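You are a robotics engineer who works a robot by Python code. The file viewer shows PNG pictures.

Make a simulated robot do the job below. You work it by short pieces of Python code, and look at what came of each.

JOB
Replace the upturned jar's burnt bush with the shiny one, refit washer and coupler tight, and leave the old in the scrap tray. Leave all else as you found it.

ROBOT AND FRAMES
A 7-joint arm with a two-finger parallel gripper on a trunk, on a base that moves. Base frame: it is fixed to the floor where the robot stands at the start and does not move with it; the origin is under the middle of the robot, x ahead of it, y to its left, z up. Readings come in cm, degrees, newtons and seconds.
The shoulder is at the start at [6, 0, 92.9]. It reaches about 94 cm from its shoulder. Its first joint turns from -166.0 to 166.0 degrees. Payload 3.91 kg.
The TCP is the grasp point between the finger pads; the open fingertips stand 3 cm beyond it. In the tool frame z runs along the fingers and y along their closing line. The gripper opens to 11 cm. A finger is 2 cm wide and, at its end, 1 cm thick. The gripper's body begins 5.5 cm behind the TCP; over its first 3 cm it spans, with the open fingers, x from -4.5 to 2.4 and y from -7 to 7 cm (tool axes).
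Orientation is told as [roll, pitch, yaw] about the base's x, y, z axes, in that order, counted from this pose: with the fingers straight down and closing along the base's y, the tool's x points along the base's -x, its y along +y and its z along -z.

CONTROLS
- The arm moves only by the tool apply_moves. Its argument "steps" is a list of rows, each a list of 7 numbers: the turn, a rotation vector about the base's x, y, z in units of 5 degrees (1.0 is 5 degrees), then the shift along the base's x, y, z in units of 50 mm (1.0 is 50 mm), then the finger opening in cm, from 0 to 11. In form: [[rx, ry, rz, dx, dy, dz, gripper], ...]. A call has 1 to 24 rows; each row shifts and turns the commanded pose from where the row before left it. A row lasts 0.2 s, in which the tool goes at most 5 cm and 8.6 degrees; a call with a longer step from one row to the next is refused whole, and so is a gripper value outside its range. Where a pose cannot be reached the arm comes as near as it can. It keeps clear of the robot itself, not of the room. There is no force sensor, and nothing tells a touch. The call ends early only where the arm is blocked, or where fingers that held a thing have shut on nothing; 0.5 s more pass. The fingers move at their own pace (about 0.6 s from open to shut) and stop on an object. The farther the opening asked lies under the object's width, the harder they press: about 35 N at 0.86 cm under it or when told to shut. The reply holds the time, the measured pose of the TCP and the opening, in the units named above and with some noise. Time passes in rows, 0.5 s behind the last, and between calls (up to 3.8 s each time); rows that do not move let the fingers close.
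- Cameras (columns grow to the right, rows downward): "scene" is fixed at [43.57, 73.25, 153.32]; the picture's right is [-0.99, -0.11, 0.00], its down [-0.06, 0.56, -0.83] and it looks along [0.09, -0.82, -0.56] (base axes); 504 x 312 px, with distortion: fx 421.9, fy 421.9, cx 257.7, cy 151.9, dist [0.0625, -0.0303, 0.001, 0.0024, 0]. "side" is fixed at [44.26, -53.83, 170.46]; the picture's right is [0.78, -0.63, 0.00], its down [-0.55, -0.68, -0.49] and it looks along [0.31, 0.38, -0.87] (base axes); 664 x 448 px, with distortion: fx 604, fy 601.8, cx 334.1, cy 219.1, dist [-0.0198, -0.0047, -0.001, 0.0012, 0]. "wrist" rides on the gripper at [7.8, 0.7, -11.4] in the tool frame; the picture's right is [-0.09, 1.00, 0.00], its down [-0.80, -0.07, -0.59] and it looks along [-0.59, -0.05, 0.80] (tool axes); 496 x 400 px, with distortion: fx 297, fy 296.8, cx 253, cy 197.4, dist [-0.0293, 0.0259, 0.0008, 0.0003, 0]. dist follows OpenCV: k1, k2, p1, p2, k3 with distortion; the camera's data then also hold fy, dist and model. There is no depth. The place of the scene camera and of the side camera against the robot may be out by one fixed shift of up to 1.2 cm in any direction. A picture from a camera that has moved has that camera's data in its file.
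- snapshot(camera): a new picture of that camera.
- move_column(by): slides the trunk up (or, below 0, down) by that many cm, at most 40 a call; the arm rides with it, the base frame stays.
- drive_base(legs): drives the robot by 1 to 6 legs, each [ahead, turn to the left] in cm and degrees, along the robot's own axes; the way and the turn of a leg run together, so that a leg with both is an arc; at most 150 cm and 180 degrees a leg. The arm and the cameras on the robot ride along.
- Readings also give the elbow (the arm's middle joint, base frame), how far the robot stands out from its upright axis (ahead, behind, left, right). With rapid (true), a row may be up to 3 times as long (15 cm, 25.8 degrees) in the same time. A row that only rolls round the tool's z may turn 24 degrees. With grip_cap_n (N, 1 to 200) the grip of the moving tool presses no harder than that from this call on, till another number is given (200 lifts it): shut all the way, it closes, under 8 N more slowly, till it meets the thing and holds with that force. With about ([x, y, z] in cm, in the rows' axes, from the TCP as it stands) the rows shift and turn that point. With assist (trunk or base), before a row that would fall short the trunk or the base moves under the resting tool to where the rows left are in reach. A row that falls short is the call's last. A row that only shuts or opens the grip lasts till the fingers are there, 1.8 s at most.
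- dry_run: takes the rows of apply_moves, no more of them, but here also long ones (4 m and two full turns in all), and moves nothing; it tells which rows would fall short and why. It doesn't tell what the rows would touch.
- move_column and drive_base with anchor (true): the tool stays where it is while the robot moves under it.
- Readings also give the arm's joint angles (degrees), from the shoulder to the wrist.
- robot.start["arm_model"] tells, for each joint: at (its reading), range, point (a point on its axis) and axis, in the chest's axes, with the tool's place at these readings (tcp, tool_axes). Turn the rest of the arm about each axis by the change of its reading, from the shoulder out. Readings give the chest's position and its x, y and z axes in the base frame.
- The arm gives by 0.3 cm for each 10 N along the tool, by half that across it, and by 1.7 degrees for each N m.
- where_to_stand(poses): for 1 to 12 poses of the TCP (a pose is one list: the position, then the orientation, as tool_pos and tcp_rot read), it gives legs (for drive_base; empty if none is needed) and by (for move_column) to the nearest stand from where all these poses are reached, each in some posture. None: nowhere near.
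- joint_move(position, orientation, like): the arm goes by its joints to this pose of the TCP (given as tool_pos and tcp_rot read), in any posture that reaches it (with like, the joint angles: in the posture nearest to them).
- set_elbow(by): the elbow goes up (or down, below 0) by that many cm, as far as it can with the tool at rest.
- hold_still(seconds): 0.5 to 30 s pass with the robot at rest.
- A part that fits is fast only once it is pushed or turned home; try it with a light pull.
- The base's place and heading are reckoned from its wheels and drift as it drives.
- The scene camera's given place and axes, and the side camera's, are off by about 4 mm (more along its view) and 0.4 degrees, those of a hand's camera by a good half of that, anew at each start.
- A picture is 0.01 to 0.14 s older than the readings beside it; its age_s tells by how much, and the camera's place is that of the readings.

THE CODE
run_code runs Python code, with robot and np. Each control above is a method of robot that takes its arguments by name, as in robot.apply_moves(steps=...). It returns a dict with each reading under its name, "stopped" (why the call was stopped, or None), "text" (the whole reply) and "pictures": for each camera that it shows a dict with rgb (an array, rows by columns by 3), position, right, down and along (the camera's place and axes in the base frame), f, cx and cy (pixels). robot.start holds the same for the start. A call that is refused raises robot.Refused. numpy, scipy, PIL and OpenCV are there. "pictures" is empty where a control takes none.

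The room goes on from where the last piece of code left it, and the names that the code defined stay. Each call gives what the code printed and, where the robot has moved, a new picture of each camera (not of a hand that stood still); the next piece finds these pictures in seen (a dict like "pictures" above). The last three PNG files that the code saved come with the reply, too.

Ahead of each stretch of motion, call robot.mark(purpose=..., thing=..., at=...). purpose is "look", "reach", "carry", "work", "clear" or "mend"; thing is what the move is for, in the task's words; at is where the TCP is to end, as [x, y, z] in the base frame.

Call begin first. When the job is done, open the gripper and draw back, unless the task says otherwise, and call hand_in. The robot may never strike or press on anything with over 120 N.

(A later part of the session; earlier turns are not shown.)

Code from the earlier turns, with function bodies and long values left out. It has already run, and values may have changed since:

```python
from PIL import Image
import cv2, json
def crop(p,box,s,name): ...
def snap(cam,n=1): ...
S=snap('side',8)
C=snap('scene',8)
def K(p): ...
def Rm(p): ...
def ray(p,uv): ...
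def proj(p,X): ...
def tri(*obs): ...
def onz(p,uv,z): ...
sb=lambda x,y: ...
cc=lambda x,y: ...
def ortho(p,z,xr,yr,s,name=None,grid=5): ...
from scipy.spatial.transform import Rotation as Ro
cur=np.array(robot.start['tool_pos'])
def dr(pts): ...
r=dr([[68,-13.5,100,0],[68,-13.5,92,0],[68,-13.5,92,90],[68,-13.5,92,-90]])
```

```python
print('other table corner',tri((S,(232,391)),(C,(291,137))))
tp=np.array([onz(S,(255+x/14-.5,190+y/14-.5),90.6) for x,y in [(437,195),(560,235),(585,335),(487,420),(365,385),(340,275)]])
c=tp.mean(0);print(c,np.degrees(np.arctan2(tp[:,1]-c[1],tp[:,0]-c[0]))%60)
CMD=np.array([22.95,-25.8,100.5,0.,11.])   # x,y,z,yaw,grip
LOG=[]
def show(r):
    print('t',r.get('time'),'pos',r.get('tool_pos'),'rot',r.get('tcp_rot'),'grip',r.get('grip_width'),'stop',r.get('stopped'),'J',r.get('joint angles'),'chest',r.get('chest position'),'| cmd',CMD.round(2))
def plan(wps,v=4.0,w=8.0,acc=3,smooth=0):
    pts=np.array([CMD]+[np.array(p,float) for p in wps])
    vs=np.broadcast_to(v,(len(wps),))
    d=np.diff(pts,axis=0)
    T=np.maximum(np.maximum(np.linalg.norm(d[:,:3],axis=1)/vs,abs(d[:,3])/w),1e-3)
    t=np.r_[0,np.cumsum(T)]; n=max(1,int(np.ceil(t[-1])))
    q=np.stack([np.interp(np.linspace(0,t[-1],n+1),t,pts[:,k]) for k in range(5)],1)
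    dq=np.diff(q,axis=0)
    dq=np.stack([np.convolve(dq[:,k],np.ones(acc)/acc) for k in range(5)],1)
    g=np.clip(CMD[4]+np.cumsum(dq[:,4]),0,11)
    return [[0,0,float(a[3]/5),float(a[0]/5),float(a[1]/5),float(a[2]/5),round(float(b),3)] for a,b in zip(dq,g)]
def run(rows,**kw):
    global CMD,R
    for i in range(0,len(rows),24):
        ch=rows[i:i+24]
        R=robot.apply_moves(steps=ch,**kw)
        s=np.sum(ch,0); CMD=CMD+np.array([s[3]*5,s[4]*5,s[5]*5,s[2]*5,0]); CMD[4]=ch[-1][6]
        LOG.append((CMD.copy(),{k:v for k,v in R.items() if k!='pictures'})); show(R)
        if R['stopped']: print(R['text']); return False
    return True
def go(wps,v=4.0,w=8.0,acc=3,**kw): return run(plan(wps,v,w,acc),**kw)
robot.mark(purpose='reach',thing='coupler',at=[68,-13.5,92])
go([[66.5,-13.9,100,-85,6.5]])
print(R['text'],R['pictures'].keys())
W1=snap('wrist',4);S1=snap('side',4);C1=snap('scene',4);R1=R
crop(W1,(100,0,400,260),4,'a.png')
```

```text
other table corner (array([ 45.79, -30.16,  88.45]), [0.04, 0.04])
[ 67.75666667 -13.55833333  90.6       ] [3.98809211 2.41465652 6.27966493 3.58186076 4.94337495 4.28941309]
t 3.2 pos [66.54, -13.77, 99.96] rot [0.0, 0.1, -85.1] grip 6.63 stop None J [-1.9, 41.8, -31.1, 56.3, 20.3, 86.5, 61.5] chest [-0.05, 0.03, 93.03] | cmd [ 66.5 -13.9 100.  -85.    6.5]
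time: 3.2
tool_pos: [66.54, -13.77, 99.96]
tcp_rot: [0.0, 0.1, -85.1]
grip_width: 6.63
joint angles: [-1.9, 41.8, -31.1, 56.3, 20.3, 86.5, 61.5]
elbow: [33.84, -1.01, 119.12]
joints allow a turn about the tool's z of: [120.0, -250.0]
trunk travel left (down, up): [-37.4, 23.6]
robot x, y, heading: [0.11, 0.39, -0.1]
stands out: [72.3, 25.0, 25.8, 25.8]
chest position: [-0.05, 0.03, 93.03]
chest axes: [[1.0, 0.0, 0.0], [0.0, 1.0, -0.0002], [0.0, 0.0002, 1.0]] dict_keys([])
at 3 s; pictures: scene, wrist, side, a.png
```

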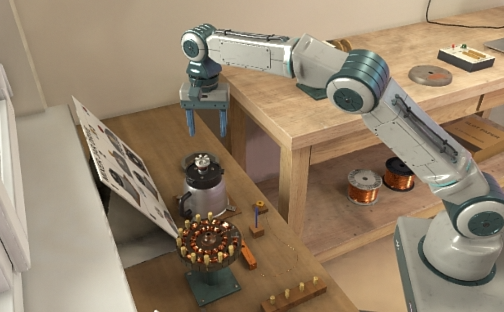

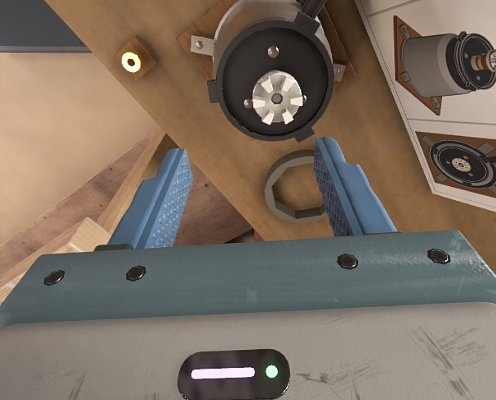

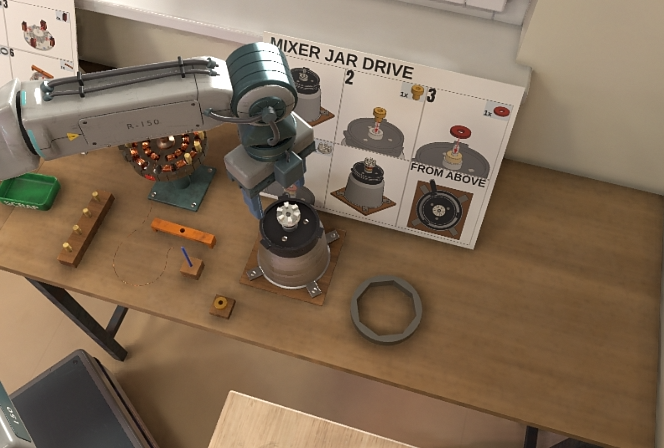

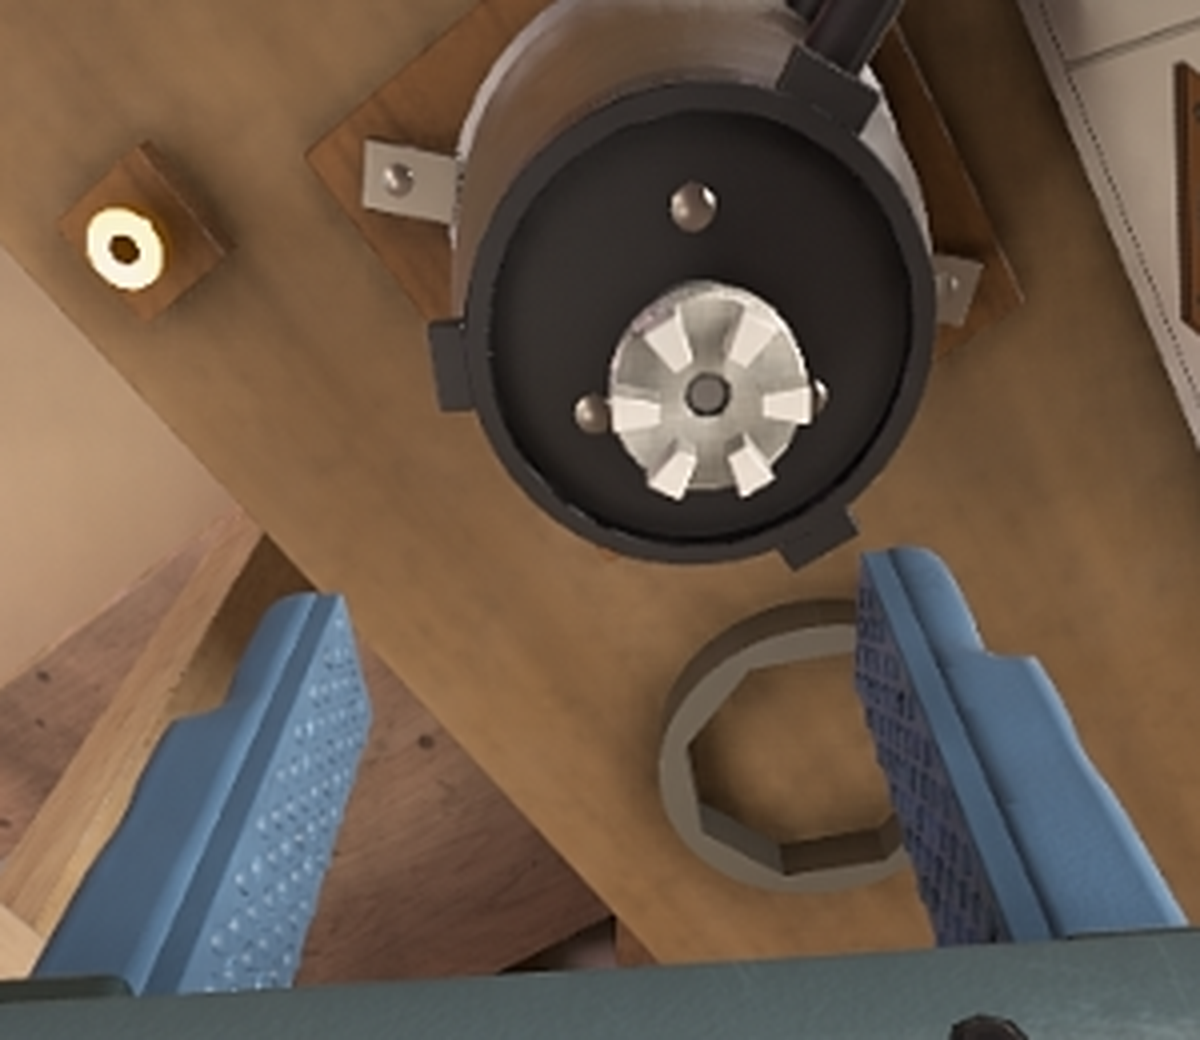

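```python
wa=lambda x,y:(100+x/4-.5,y/4-.5)
print({k:v for k,v in W1.items() if k!='rgb'})
for i in range(3): 
    p=snap('wrist');print(p['position'],p['along'],p['right'])
print('shaft',tri((W1,wa(708,394)),(S,(255+466/14-.5,190+341/14-.5))),onz(W1,wa(708,394),89.8))
print('bush',tri((W1,wa(125,248)),(S,(200+412/20-.5,285+350/20-.5))),onz(W1,wa(125,248),77.2))
print('corner',tri((W1,wa(305,155)),(S,sb(400,408))),onz(W1,wa(305,155),75.25))
def Rt(rot): return Ro.from_euler('xyz',rot,degrees=True).as_matrix()@np.diag([-1,1,-1.])
def t2b(r,X): return np.array(r['tool_pos'])+np.atleast_2d(X)@Rt(r['tcp_rot']).T
def over(p,box,s,name,pts=(),curves=()):
    im=Image.fromarray(np.asarray(p['rgb']).astype(np.uint8)).crop(box)
    im=np.array(im.resize((int(im.width*s),int(im.height*s)),Image.BICUBIC))
    f=lambda X:((proj(p,X)+.5-box[:2])*s)
    for X in pts:
        u=f(X)[0]; cv2.drawMarker(im,(int(u[0]),int(u[1])),(255,0,0),0,10,1)
    for c in curves:
        for u in f(c): cv2.circle(im,(int(u[0]),int(u[1])),1,(0,255,0),-1)
    if name: Image.fromarray(im).save(name)
    return im
def tips(r):
    g=r['grip_width']/2
    return t2b(r,[[x,y,3] for x in(-1,1) for y in(-g,g)])
over(W1,(150,60,370,220),5,'a.png',tips(R1))
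over(C1,(170,90,250,190),10,'b.png',tips(R1))
over(S1,(230,160,330,260),10,'c.png',tips(R1))
```

```text
{'position': array([ 66.55,  -6.16, 111.45]), 'right': array([ 1.0e+00, -1.3e-03,  7.0e-04]), 'down': array([-0.0014, -0.8048,  0.5935]), 'along': array([-3.000e-04, -5.935e-01, -8.048e-01]), 'f': 297.0, 'cx': 253.0, 'cy': 197.4, 'fy': 296.8, 'dist': array([-0.0293,  0.0259,  0.0008,  0.0003,  0.    ]), 'model': 'radial', 'age_s': 0.114}
[ 66.55  -6.16 111.45] [-3.000e-04 -5.935e-01 -8.048e-01] [ 1.0e+00 -1.3e-03  7.0e-04]
[ 66.55  -6.16 111.45] [-3.000e-04 -5.935e-01 -8.048e-01] [ 1.0e+00 -1.3e-03  7.0e-04]
[ 66.55  -6.16 111.45] [-3.000e-04 -5.935e-01 -8.048e-01] [ 1.0e+00 -1.3e-03  7.0e-04]
shaft (array([ 68.13, -13.26,  89.2 ]), [0.19, 0.19]) [ 68.27 -13.12  89.8 ]
bush (array([ 52.89, -13.3 ,  76.22]), [0.14, 0.14]) [ 53.39 -13.18  77.2 ]
corner (array([ 57.79, -11.33,  74.16]), [0.1, 0.1]) [ 58.13 -11.23  75.25]
at 3 s; pictures: a.png, b.png, c.png
```

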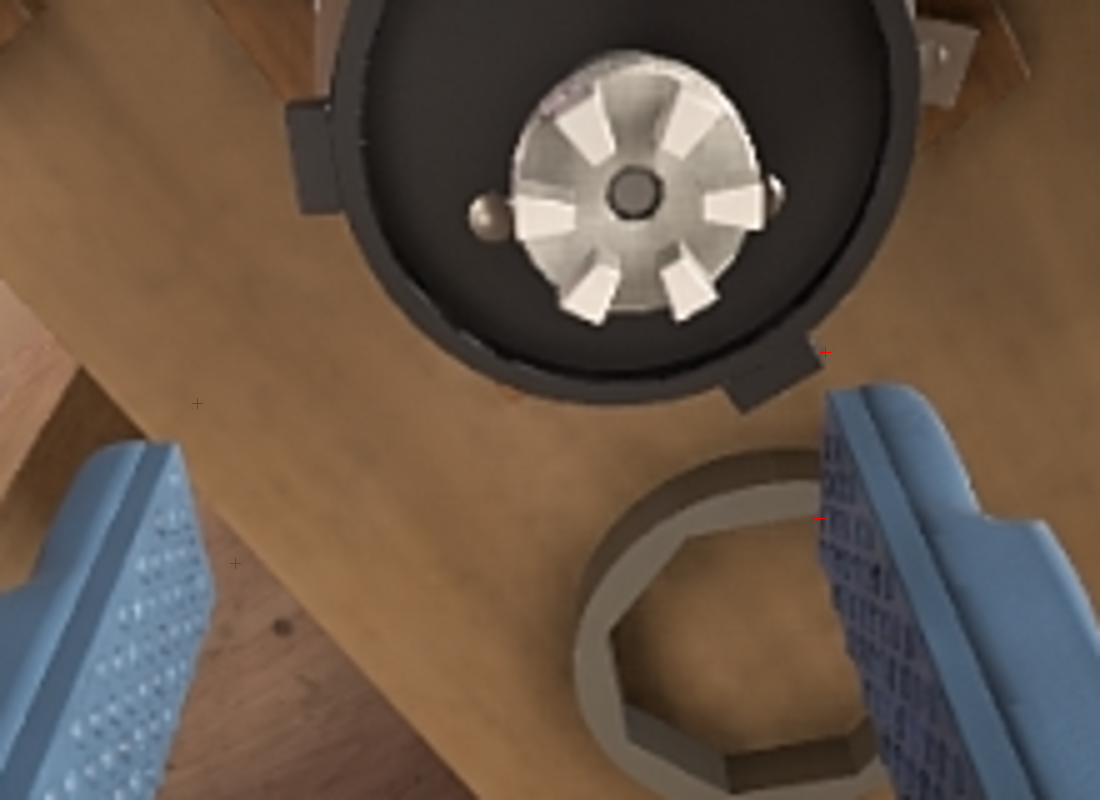

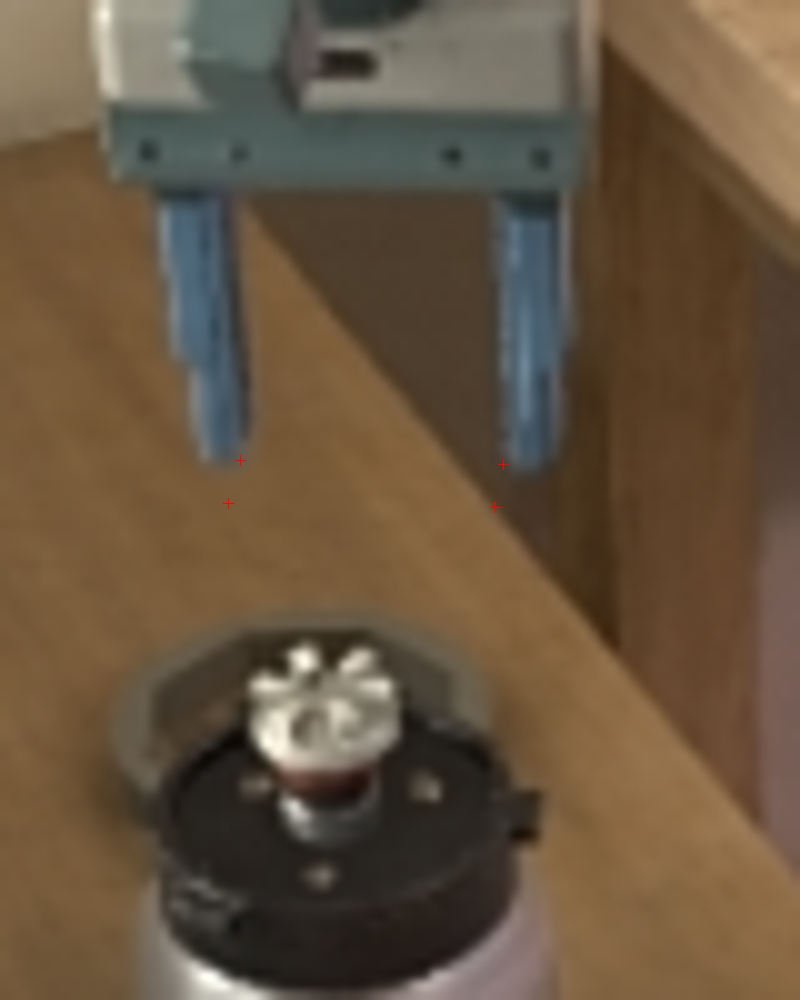

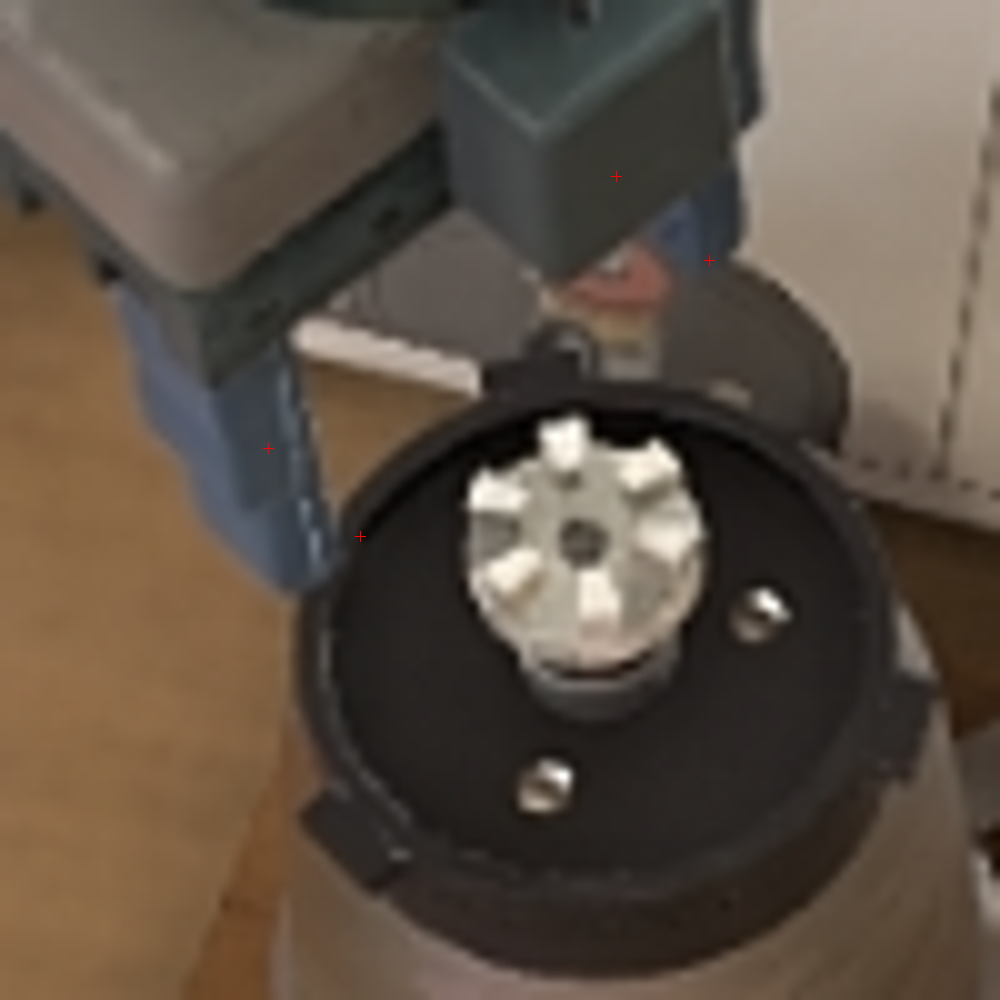

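```python
go([[68.05,-13.3,95.3,-146,5.6]])
W2=snap('wrist',4);S2=snap('side',4);C2=snap('scene',4);R2=R
crop(W2,(100,0,400,260),4,'a.png')
over(C2,(170,105,250,195),10,'b.png',tips(R2))
print(W2['position'])
```

```text
t 5.7 pos [68.12, -13.26, 95.19] rot [-0.2, 0.1, -145.8] grip 5.73 stop None J [-7.6, 47.9, -42.8, 58.2, 30.6, 83.8, 117.8] chest [-0.04, 0.02, 92.99] | cmd [  68.05  -13.3    95.3  -146.      5.6 ]
[ 74.96  -9.7  106.56]
at 6 s; pictures: scene, wrist, side, a.png, b.png
```

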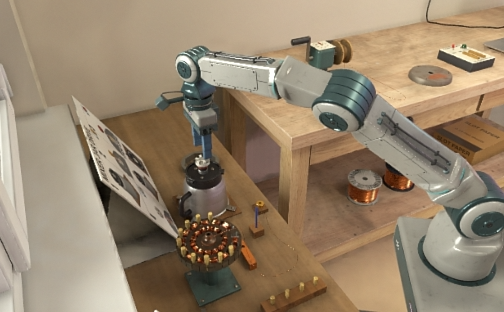

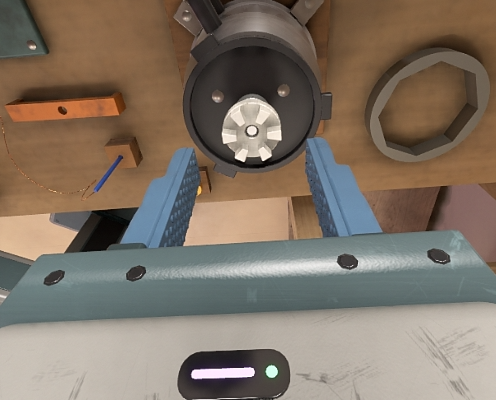

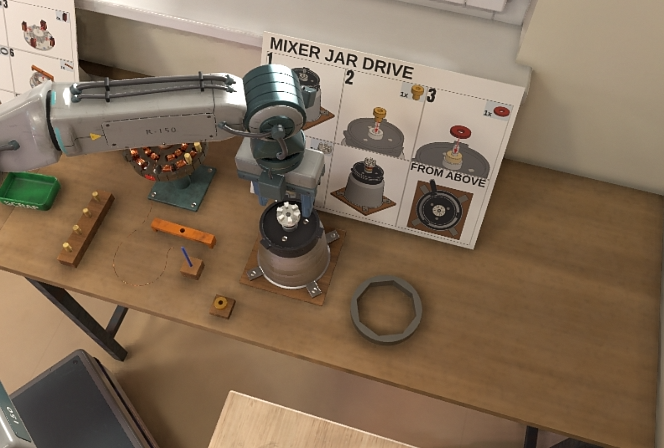

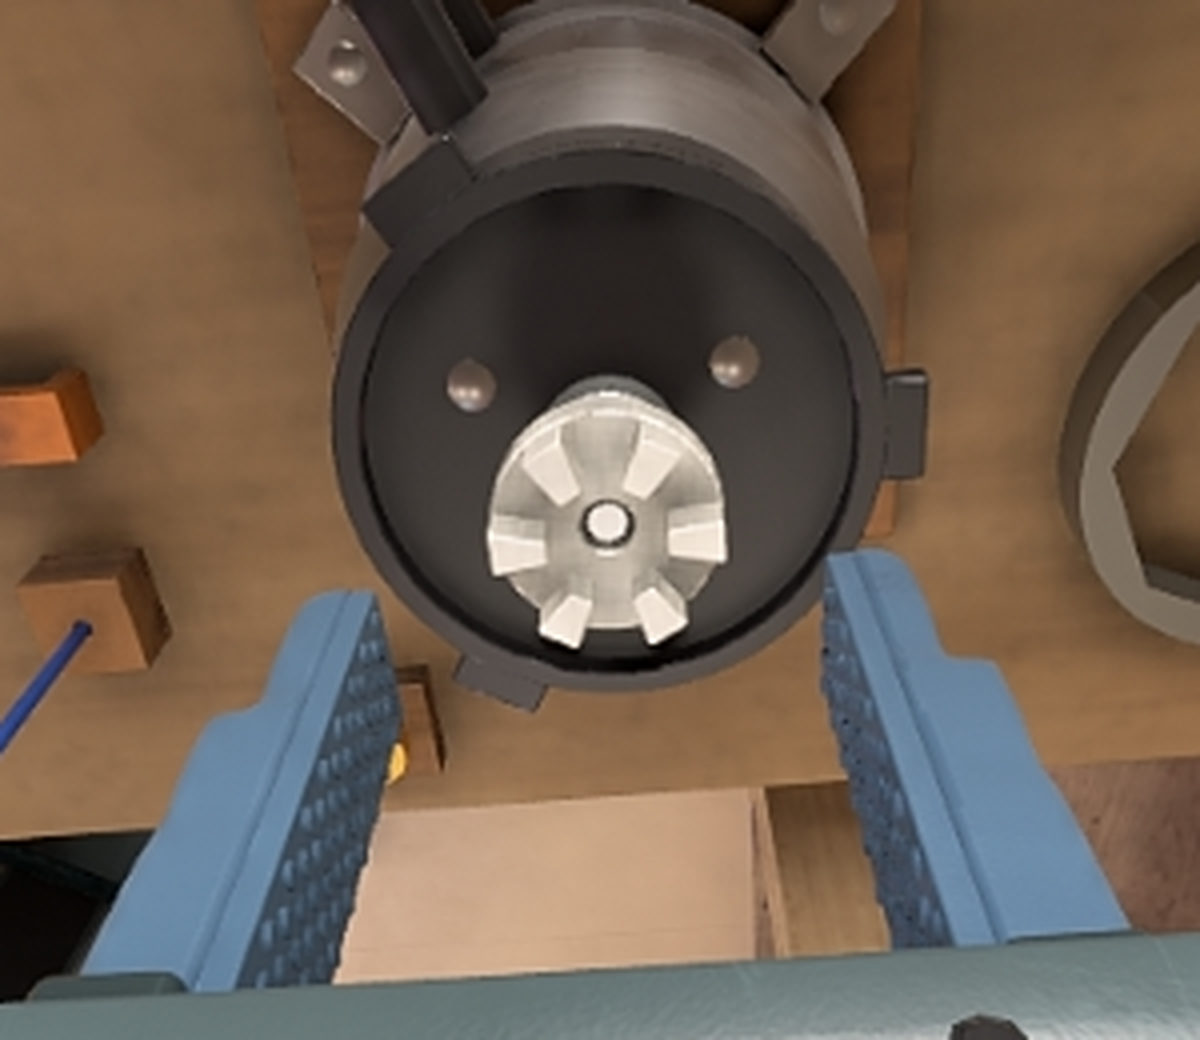

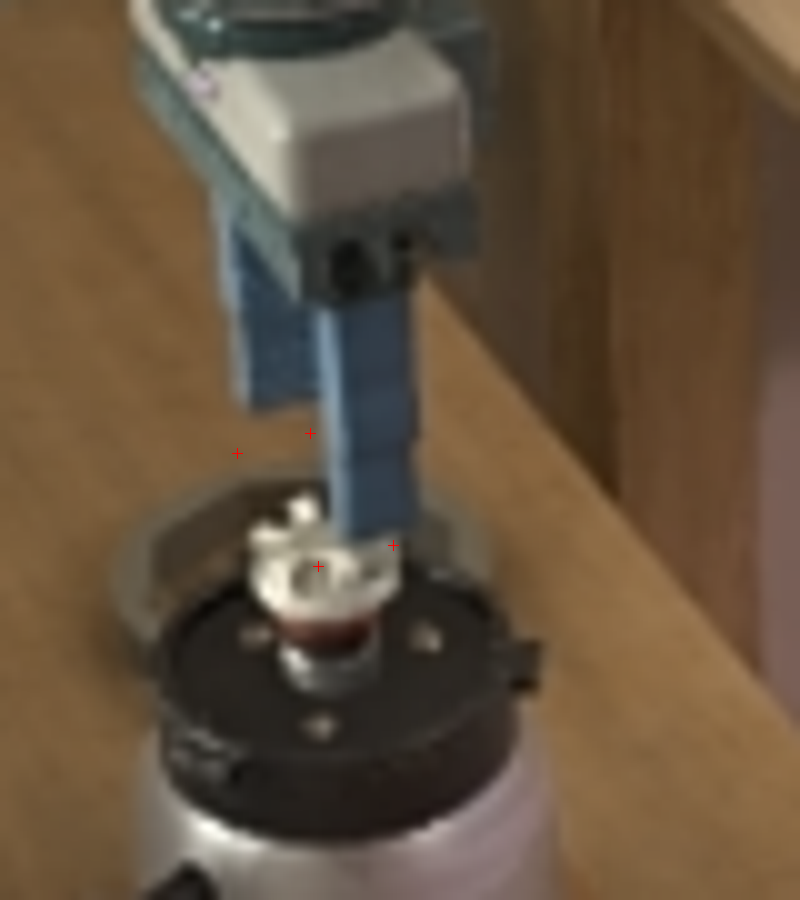

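```python
crop(W2,(350,30,496,175),7,'a.png')
crop(W2,(0,20,170,210),6,'b.png')
over(S2,(230,160,330,260),10,'c.png',tips(R2))
```

```text
at 6 s; pictures: a.png, b.png, c.png
```

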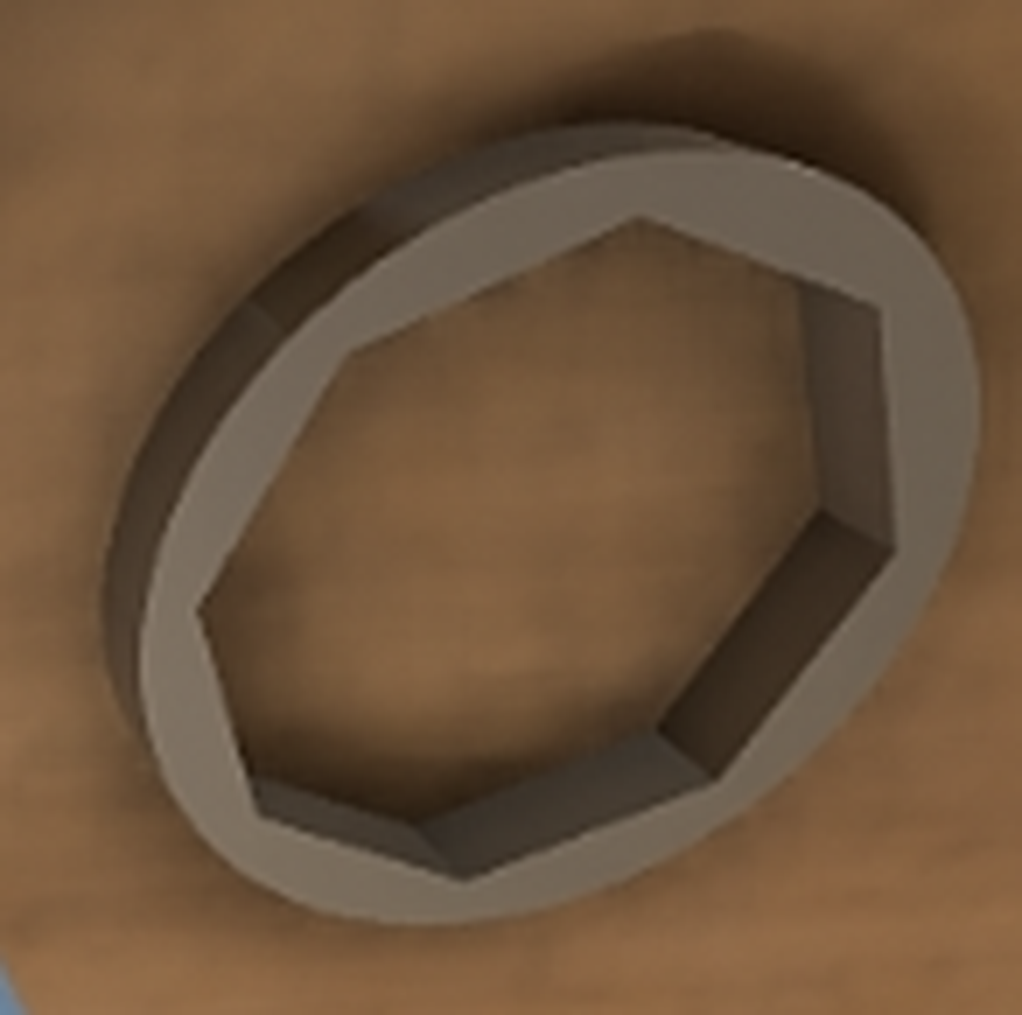

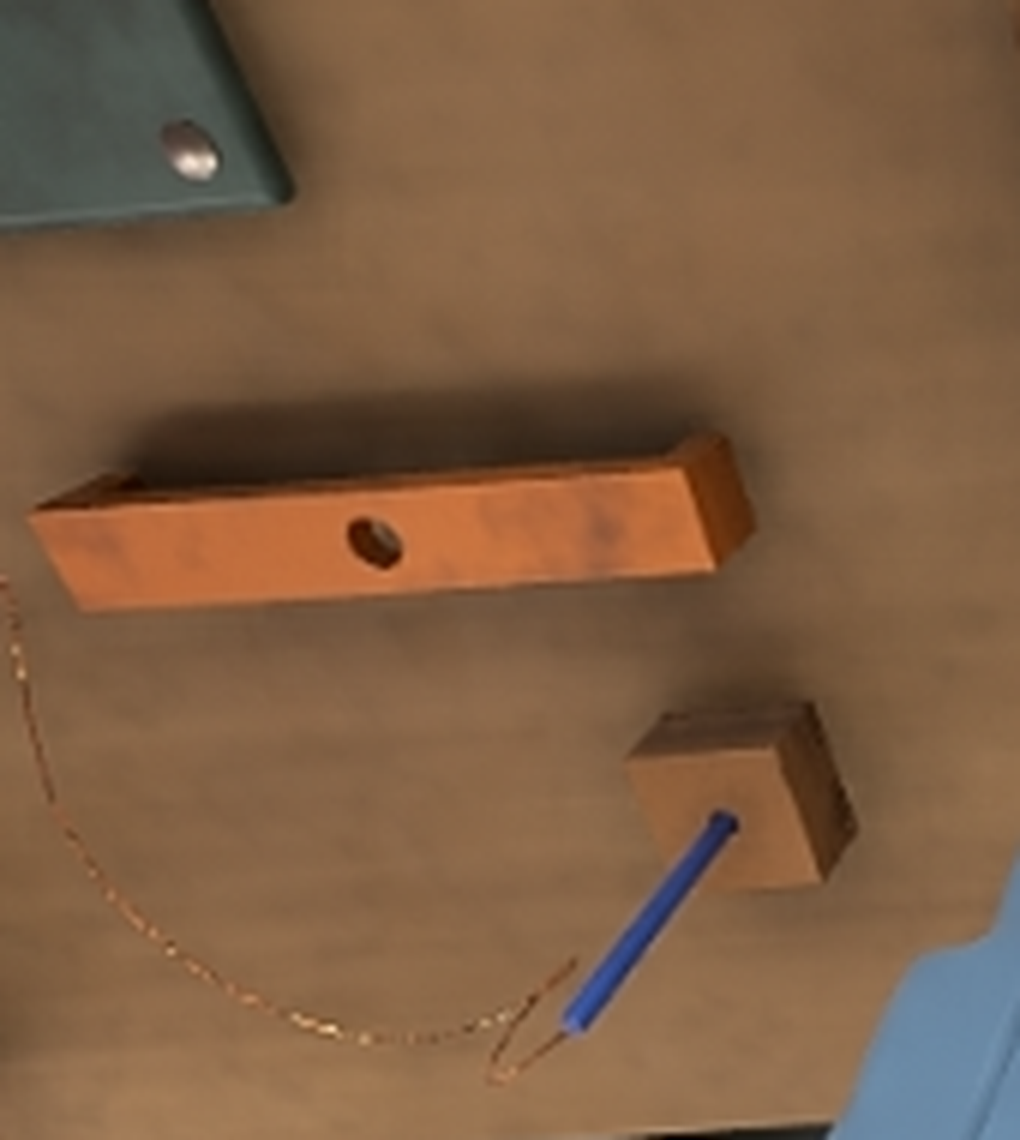

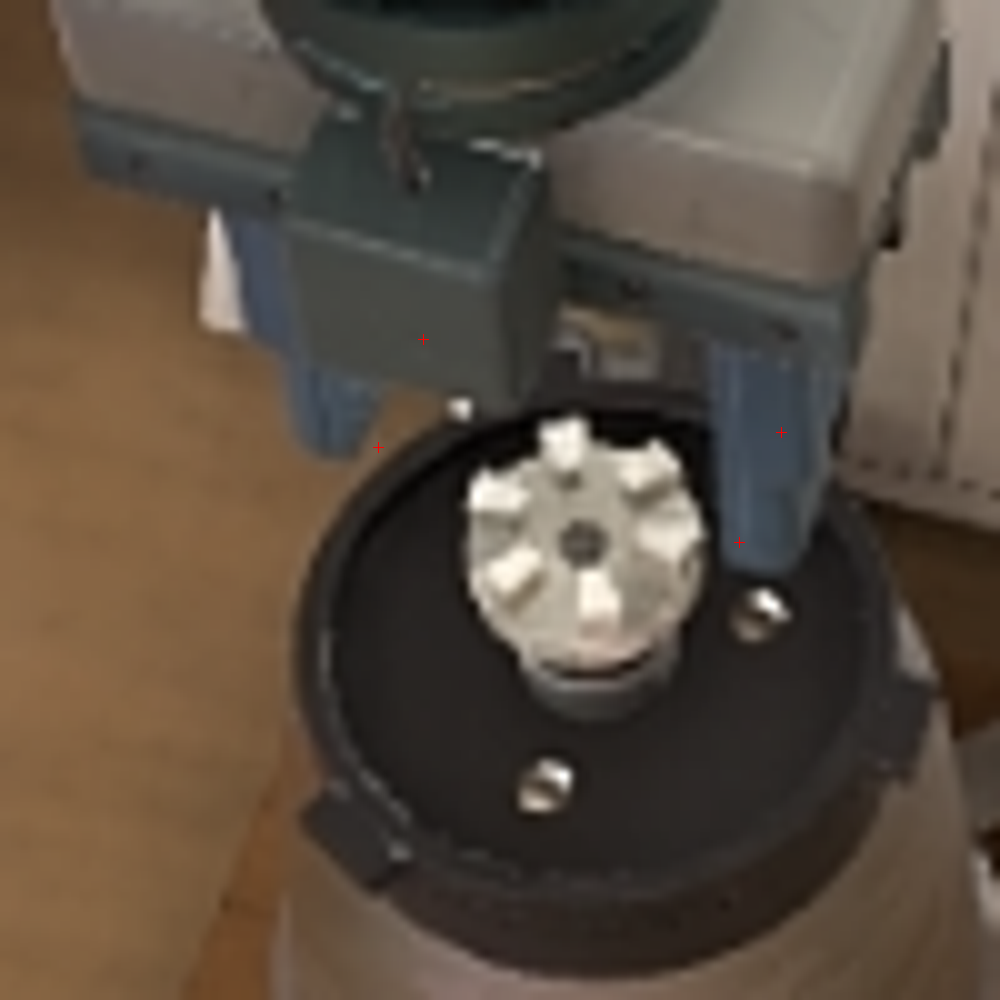

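```python
from scipy.optimize import least_squares
def cr(x0,y0,s): return lambda x,y:(x0+x/s-.5,y0+y/s-.5)
sr=cr(330,255,9); w2r=cr(350,30,7); w2l=cr(0,20,6); sj=cr(255,190,14); cj=cr(178,145,20)
VIEW={'S':(S,None),'C':(C,None),'W1':(W1,R1),'W2':(W2,R2)}
OBS={
'shaft':{'W1':wa(708,394),'W2':wa(607,522),'S':sj(466,341)},
'lA1':{'W1':wa(429,323),'W2':wa(455,679),'S':sj(70,718)},
'lA2':{'W1':wa(440,411),'W2':wa(535,711)},
'lB1':{'W1':wa(799,45),'W2':wa(364,207)},
'lB2':{'W1':wa(878,97),'W2':wa(447,137)},
'lC1':{'W1':wa(797,569),'W2':wa(923,478)},
'lC2':{'W1':wa(858,530),'W2':wa(927,375)},
's1':{'W1':wa(694,206),'W2':wa(471,385),'C':cj(480,652)},
's2':{'W2':wa(734,362),'S':sj(714,440),'C':cj(352,467)},
's3':{'W1':wa(596,412),'S':sj(414,682),'C':cj(694,475)},
'ra':{'S':sr(365,251),'W2':w2r(350,353)},
'rb':{'S':sr(572,226),'W2':w2r(640,215)},
'rc':{'S':sr(742,350),'W2':w2r(880,308)},
'rd':{'S':sr(778,542),'W2':w2r(895,550),'W1':wa(884,858)},
're':{'S':sr(658,706),'W2':w2r(716,779),'W1':wa(780,872)},
'rf':{'S':sr(440,727),'W2':w2r(465,882),'W1':wa(702,832)},
'rg':{'S':sr(265,597),'W2':w2r(258,814),'W1':wa(688,744)},
'rh':{'S':sr(241,400),'W2':w2r(199,608),'W1':wa(753,670)},
'reb':{'W2':w2r(657,728),'W1':wa(780,846)},
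'bush':{'W1':wa(125,248),'S':(200+412/20-.5,285+350/20-.5),'C':cc(651,366)},
'corner':{'W1':wa(305,155),'S':sb(400,408),'C':cc(558,408)},
'cs1':{'W1':wa(398,178),'S':sb(453,375),'C':cc(514,393)},
'cs2':{'W1':wa(950,286),'S':sb(774,221),'W2':wa(836,14)},
'ohole':{'W2':w2l(375,543),'S':sb(170,201)},
'gs':{'W2':w2l(190,151),'S':sb(215,98)},
'btop':{'W2':w2l(575,1025),'S':sb(169,269),'C':cc(633,386)},
'bbot':{'W2':w2l(724,822),'S':sb(205,343),'C':cc(633,487)},
't0':{'W1':wa(787,406),'W2':wa(648,469),'S':sj(587,335)},
't1':{'W1':wa(752,338),'W2':wa(552,473),'S':sj(560,235)},
't2':{'W1':wa(668,341),'W2':wa(517,556),'S':sj(437,195)},
't3':{'W1':wa(636,414),'W2':wa(567,620),'S':sj(345,272)},
't4':{'W1':wa(674,475),'W2':wa(659,617),'S':sj(365,382)},
't5':{'W1':wa(750,470),'W2':wa(698,541),'S':sj(487,415)},
}
# fingertip corners: (view, readings, sx, sy, uv)
c2=cr(170,105,10); w1t=cr(150,60,5)
TIP=[('W1',R1,1,-1,w1t(177,444)),('W1',R1,-1,-1,w1t(214,597)),('W1',R1,1,1,w1t(828,393)),('W1',R1,-1,1,w1t(820,553)),
('W2',R2,1,-1,wa(375,592)),('W2',R2,1,1,wa(828,556)),
('C',R2,1,-1,c2(336,537)),('C',R2,1,1,c2(250,412)),('S',R2,-1,1,cr(230,160,10)(724,566)),('S',R2,-1,-1,cr(230,160,10)(352,462))]
def adj(p,d,local=True):
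    q=dict(p);M=Rm(p)
    q['position']=np.array(p['position'])+M.T@d[:3]
    M2=Ro.from_rotvec(np.radians(d[3:6])).as_matrix()@M
    q['right'],q['down'],q['along']=M2; return q
def bundle(verbose=True):
    global DW,DS,DC,PT,TZ,DV
    names=list(OBS); wv=[k for k in VIEW if k[0]=='W']
    X0=np.array([tri(*[(VIEW[v][0],uv) for v,uv in OBS[n].items()])[0] for n in names])
    n0=21+6*len(wv)
    def cams(x):
        c={'S':adj(S,x[6:12]),'C':adj(C,x[12:18])}
        for i,k in enumerate(wv): c[k]=adj(VIEW[k][0],x[:6]+x[21+6*i:27+6*i])
        return c
    def f(x):
        c=cams(x);X=x[n0:].reshape(-1,3);r=[]
        for v in c:
            idx=[i for i,n in enumerate(names) if v in OBS[n]]
            if idx: r+=list(((proj(c[v],X[idx])-np.array([OBS[names[i]][v] for i in idx]))/0.4).ravel())
        for v,rr,sx,sy,uv in TIP:
            cam=adj(VIEW[v][0],x[:6]) if v[0]=='W' else c[v]
            r+=list((proj(cam,t2b(rr,[sx*(1+x[19]),sy*(rr['grip_width']/2+x[20]),3+x[18]]))[0]-uv)/0.7)
        r+=list(x[:6]/[.2,.2,.3,.25,.25,.25])+list(x[6:12]/[.7,.7,.9,.4,.4,.4])+list(x[12:18]/[.7,.7,.9,.4,.4,.4])+list(x[18:21]/[.3,.1,.1])
        r+=list((x[21:n0].reshape(-1,6)/[.04,.04,.04,.1,.1,.1]).ravel())
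        return np.array(r)
    s=least_squares(f,np.r_[np.zeros(n0),X0.ravel()],loss='soft_l1');x=s.x
    sd=np.sqrt(np.diag(np.linalg.inv(s.jac.T@s.jac)))
    DW,DS,DC,TZ=x[:6],x[6:12],x[12:18],x[18:21];PT=dict(zip(names,x[n0:].reshape(-1,3)));DV=dict(zip(wv,x[21:n0].reshape(-1,6)))
    print('rms',np.sqrt(np.mean(s.fun**2)),'max',abs(s.fun).max());print('DW',DW.round(2),sd[:6].round(2),'\nDS',DS.round(2),'\nDC',DC.round(2),'\ntip',TZ.round(2),sd[18:21].round(2))
    if verbose:
        for i,n in enumerate(names): print(n,PT[n].round(2),sd[n0+3*i:n0+3*i+3].round(2))
bundle()
print(np.mean([PT['t%d'%i] for i in range(6)],0),np.mean([PT['s%d'%i] for i in (1,2,3)],0))
```

```text
rms 3.3786812843534686 max 21.43390345460773
DW [ 0.07 -0.21 -0.03 -0.04 -0.   -0.01] [0.05 0.17 0.21 0.18 0.17 0.18] 
DS [ 0.38  0.12  0.01 -0.3   0.05  0.1 ] 
DC [-0.12  0.39 -0.59  0.19  0.1   0.15] 
tip [-0.26  0.02  0.08] [0.28 0.03 0.04]
shaft [ 68.43 -13.13  89.18] [0.05 0.07 0.3 ]
lA1 [ 62.89 -12.68  86.16] [0.07 0.07 0.32]
lA2 [ 62.95 -14.48  86.09] [0.08 0.08 0.33]
lB1 [70.02 -7.82 86.03] [0.06 0.08 0.33]
lB2 [71.56 -8.59 86.12] [0.06 0.08 0.34]
lC1 [ 70.85 -18.09  86.46] [0.06 0.1  0.34]
lC2 [ 72.24 -17.26  85.97] [0.07 0.1  0.34]
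s1 [ 68.24 -10.51  85.87] [0.06 0.07 0.32]
s2 [ 70.8  -14.26  85.93] [0.06 0.07 0.32]
s3 [ 66.27 -14.6   85.88] [0.06 0.07 0.32]
ra [ 75.2  -26.03  76.01] [0.11 0.14 0.39]
rb [ 78.46 -28.07  76.11] [0.12 0.15 0.39]
rc [ 79.25 -31.96  76.11] [0.13 0.18 0.39]
rd [ 77.12 -35.17  76.11] [0.13 0.2  0.39]
re [ 73.29 -36.07  75.96] [0.12 0.21 0.39]
rf [ 70.   -33.92  76.07] [0.1  0.19 0.39]
rg [ 69.24 -30.04  75.99] [0.1  0.16 0.39]
rh [ 71.36 -26.82  76.04] [0.09 0.14 0.39]
reb [ 73.33 -36.01  74.19] [0.12 0.38 0.57]
bush [ 53.25 -13.18  76.42] [0.13 0.1  0.38]
corner [ 58.12 -11.21  74.51] [0.11 0.1  0.39]
cs1 [ 60.72 -11.69  75.05] [0.09 0.1  0.39]
cs2 [ 76.12 -14.52  75.35] [0.11 0.1  0.41]
ohole [55.65  2.77 76.08] [0.14 0.18 0.39]
gs [60.29  6.78 74.94] [0.13 0.21 0.42]
btop [53.15 -4.11 82.96] [0.13 0.12 0.33]
bbot [53.12 -4.08 76.09] [0.14 0.13 0.37]
t0 [ 69.76 -13.12  89.92] [0.06 0.08 0.32]
t1 [ 69.05 -11.91  89.98] [0.06 0.07 0.31]
t2 [ 67.63 -12.    90.03] [0.06 0.08 0.32]
t3 [ 67.09 -13.16  90.19] [0.07 0.08 0.32]
t4 [ 67.81 -14.35  90.14] [0.06 0.09 0.32]
t5 [ 69.14 -14.32  89.92] [0.08 0.1  0.36]
[ 68.41474722 -13.14243935  90.02867033] [ 68.43773992 -13.12404781  85.8962897 ]
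at 6 s; pictures: none, as the robot has not moved
```

```python
ss=[OBS['t%d'%i]['S'] for i in range(6)]
for i in range(6): OBS['t%d'%i]['S']=ss[(i+1)%6]
del OBS['lC1']
bundle()
print(np.mean([PT['t%d'%i] for i in range(6)],0),np.mean([PT['s%d'%i] for i in (1,2,3)],0))
def circ(c,r,z,n=48): 
    a=np.linspace(0,2*np.pi,n,endpoint=False);return np.stack([c[0]+r*np.cos(a),c[1]+r*np.sin(a),np.full(n,z)],1)
A=PT['shaft'];zt=np.mean([PT['t%d'%i][2] for i in range(6)])
over(adj(W2,DW+DV['W2']),(205,80,300,175),11,'a.png',[A],[circ(A,1.9,zt),circ(A,1.9,zt-.8),circ(A,1.9,zt-1.4)])
over(adj(C,DC),(178,145,230,195),20,'b.png',[A],[circ(A,1.9,zt),circ(A,1.9,zt-1.4),circ(A,1.2,zt-2.2),circ(A,1.2,zt-3.2),circ(A,1.2,zt-4.2)])
```

```text
rms 0.8704351011237126 max 5.130179141871736
DW [ 0.07 -0.2  -0.03 -0.06 -0.02 -0.  ] [0.05 0.17 0.21 0.18 0.17 0.17] 
DS [ 0.31  0.12  0.03 -0.3   0.01  0.07] 
DC [-0.13  0.36 -0.55  0.2   0.1   0.15] 
tip [-0.26  0.02  0.08] [0.28 0.03 0.04]
shaft [ 68.43 -13.12  89.18] [0.05 0.07 0.3 ]
lA1 [ 62.89 -12.68  86.16] [0.07 0.07 0.31]
lA2 [ 62.95 -14.47  86.09] [0.08 0.08 0.33]
lB1 [70.02 -7.81 86.05] [0.06 0.08 0.33]
lB2 [71.56 -8.58 86.14] [0.06 0.08 0.33]
lC2 [ 72.24 -17.24  86.  ] [0.07 0.09 0.34]
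s1 [ 68.24 -10.51  85.89] [0.06 0.07 0.32]
s2 [ 70.8  -14.25  85.93] [0.06 0.07 0.32]
s3 [ 66.28 -14.6   85.88] [0.06 0.07 0.32]
ra [ 75.21 -26.03  75.99] [0.11 0.14 0.39]
rb [ 78.47 -28.08  76.09] [0.12 0.15 0.39]
rc [ 79.25 -31.96  76.09] [0.13 0.18 0.39]
rd [ 77.12 -35.17  76.09] [0.13 0.2  0.39]
re [ 73.3  -36.07  75.94] [0.12 0.21 0.39]
rf [ 70.01 -33.92  76.06] [0.1  0.18 0.38]
rg [ 69.24 -30.04  75.98] [0.1  0.16 0.38]
rh [ 71.36 -26.81  76.02] [0.09 0.14 0.38]
reb [ 73.34 -35.99  74.21] [0.12 0.37 0.56]
bush [ 53.26 -13.17  76.43] [0.13 0.1  0.37]
corner [ 58.12 -11.2   74.51] [0.1  0.1  0.39]
cs1 [ 60.72 -11.68  75.05] [0.09 0.09 0.39]
cs2 [ 76.13 -14.51  75.32] [0.11 0.1  0.41]
ohole [55.66  2.76 76.1 ] [0.14 0.17 0.39]
gs [60.31  6.76 74.97] [0.13 0.21 0.42]
btop [53.16 -4.12 82.97] [0.13 0.12 0.33]
bbot [53.13 -4.09 76.1 ] [0.14 0.13 0.37]
t0 [ 69.78 -13.06  90.06] [0.05 0.06 0.29]
t1 [ 69.07 -11.87  90.1 ] [0.05 0.07 0.29]
t2 [ 67.62 -11.99  90.02] [0.05 0.07 0.3 ]
t3 [ 67.05 -13.2   90.04] [0.05 0.07 0.3 ]
t4 [ 67.79 -14.4   90.02] [0.05 0.07 0.29]
t5 [ 69.19 -14.26  90.08] [0.05 0.07 0.29]
[ 68.41614    -13.13286443  90.0519852 ] [ 68.43824097 -13.12010906  85.89656062]
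at 6 s; pictures: a.png, b.png
```

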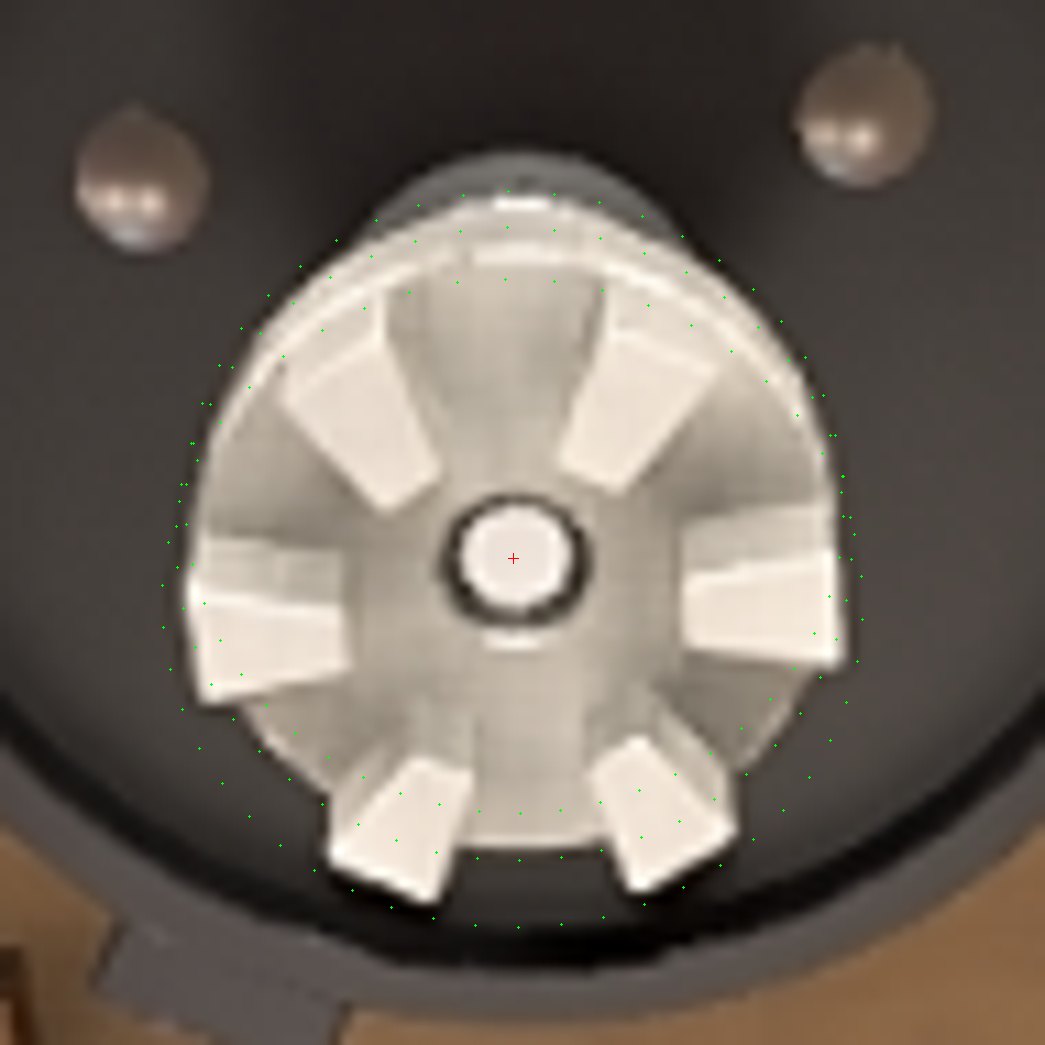

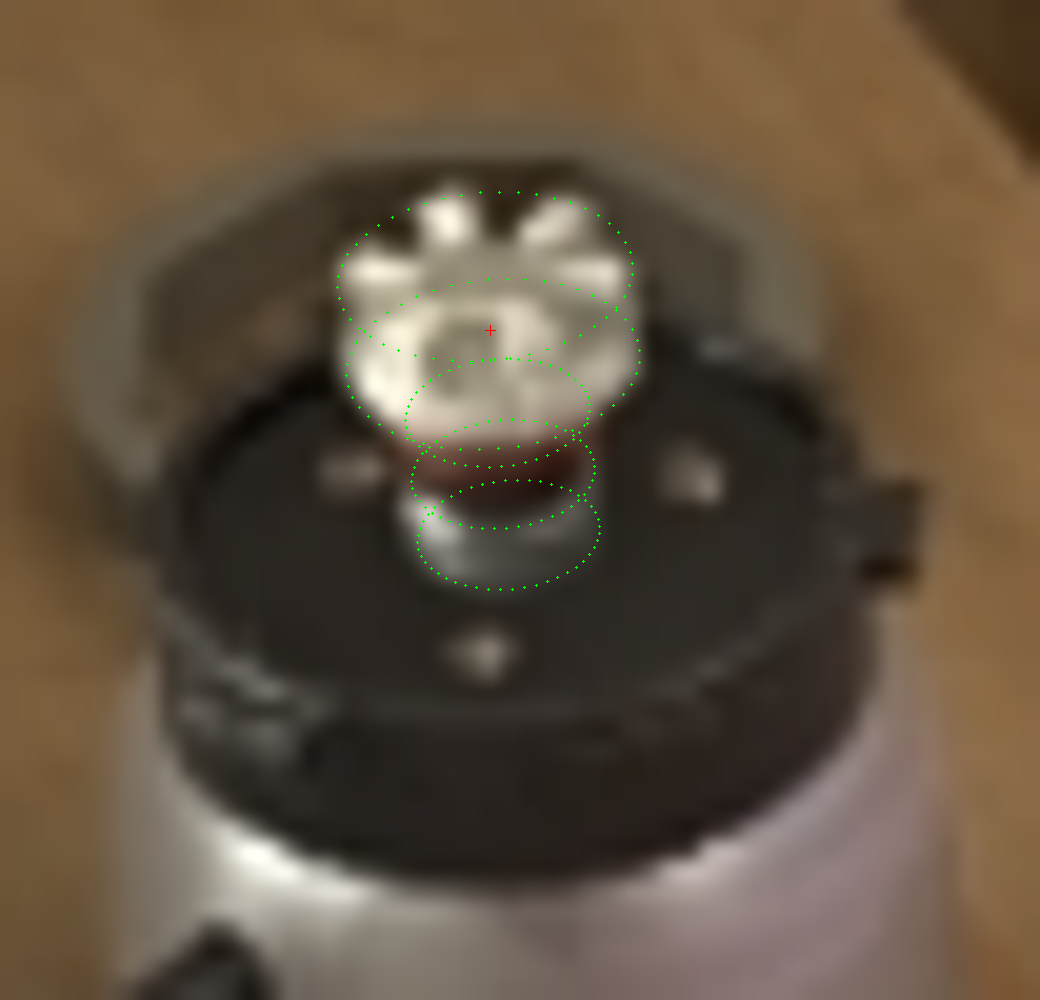

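```python
robot.mark(purpose='reach',thing='coupler',at=[68.43,-13.12,91.4])
go([[68.38,-13.19,93.5,-146,5.0],[68.38,-13.19,91.47,-146,4.6]],v=1.2)
W3=snap('wrist',4);R3=R
w=adj(W3,DW)
over(w,(190,100,320,220),8,'a.png',[A],[circ(A,1.78,zt),circ(A,1.78,zt-1.6)])
def grip(g,**kw):
    return run([[0,0,0,0,0,0,g]],**kw)
grip(0)
W4=snap('wrist',4);R4=R;C4=snap('scene',4)
over(adj(W4,DW),(190,100,320,220),8,'b.png',[A,t2b(R4,[0,0,R4['tool_pos'][2]-A[2]])[0]],[circ(A,1.78,zt),circ(A,1.78,zt-1.6)])
crop(C4,(178,135,230,195),18,'c.png')
print(R['text'])
```

```text
t 7.1 pos [68.32, -13.21, 91.45] rot [-0.2, 0.1, -145.8] grip 4.71 stop None J [-8.1, 49.5, -41.9, 61.7, 31.3, 79.2, 117.0] chest [-0.04, 0.02, 92.99] | cmd [  68.38  -13.19   91.47 -146.      4.6 ]
t 8.1 pos [68.29, -13.16, 91.45] rot [-0.3, 0.0, -145.7] grip 3.44 stop None J [-8.1, 49.5, -42.0, 61.7, 31.2, 79.3, 117.0] chest [-0.05, 0.03, 92.99] | cmd [  68.38  -13.19   91.47 -146.      0.  ]
time: 8.1
tool_pos: [68.29, -13.16, 91.45]
tcp_rot: [-0.3, 0.0, -145.7]
grip_width: 3.44
joint angles: [-8.1, 49.5, -42.0, 61.7, 31.2, 79.3, 117.0]
elbow: [36.86, 1.99, 115.31]
joints allow a turn about the tool's z of: [60.0, -320.0]
trunk travel left (down, up): [-37.4, 23.6]
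robot x, y, heading: [0.11, 0.39, -0.1]
stands out: [77.8, 25.0, 25.8, 25.8]
chest position: [-0.05, 0.03, 92.99]
chest axes: [[1.0, 0.0004, 0.0], [-0.0004, 1.0, -0.0003], [0.0, 0.0003, 1.0]]
at 8 s; pictures: scene, wrist, side, a.png, b.png, c.png
```

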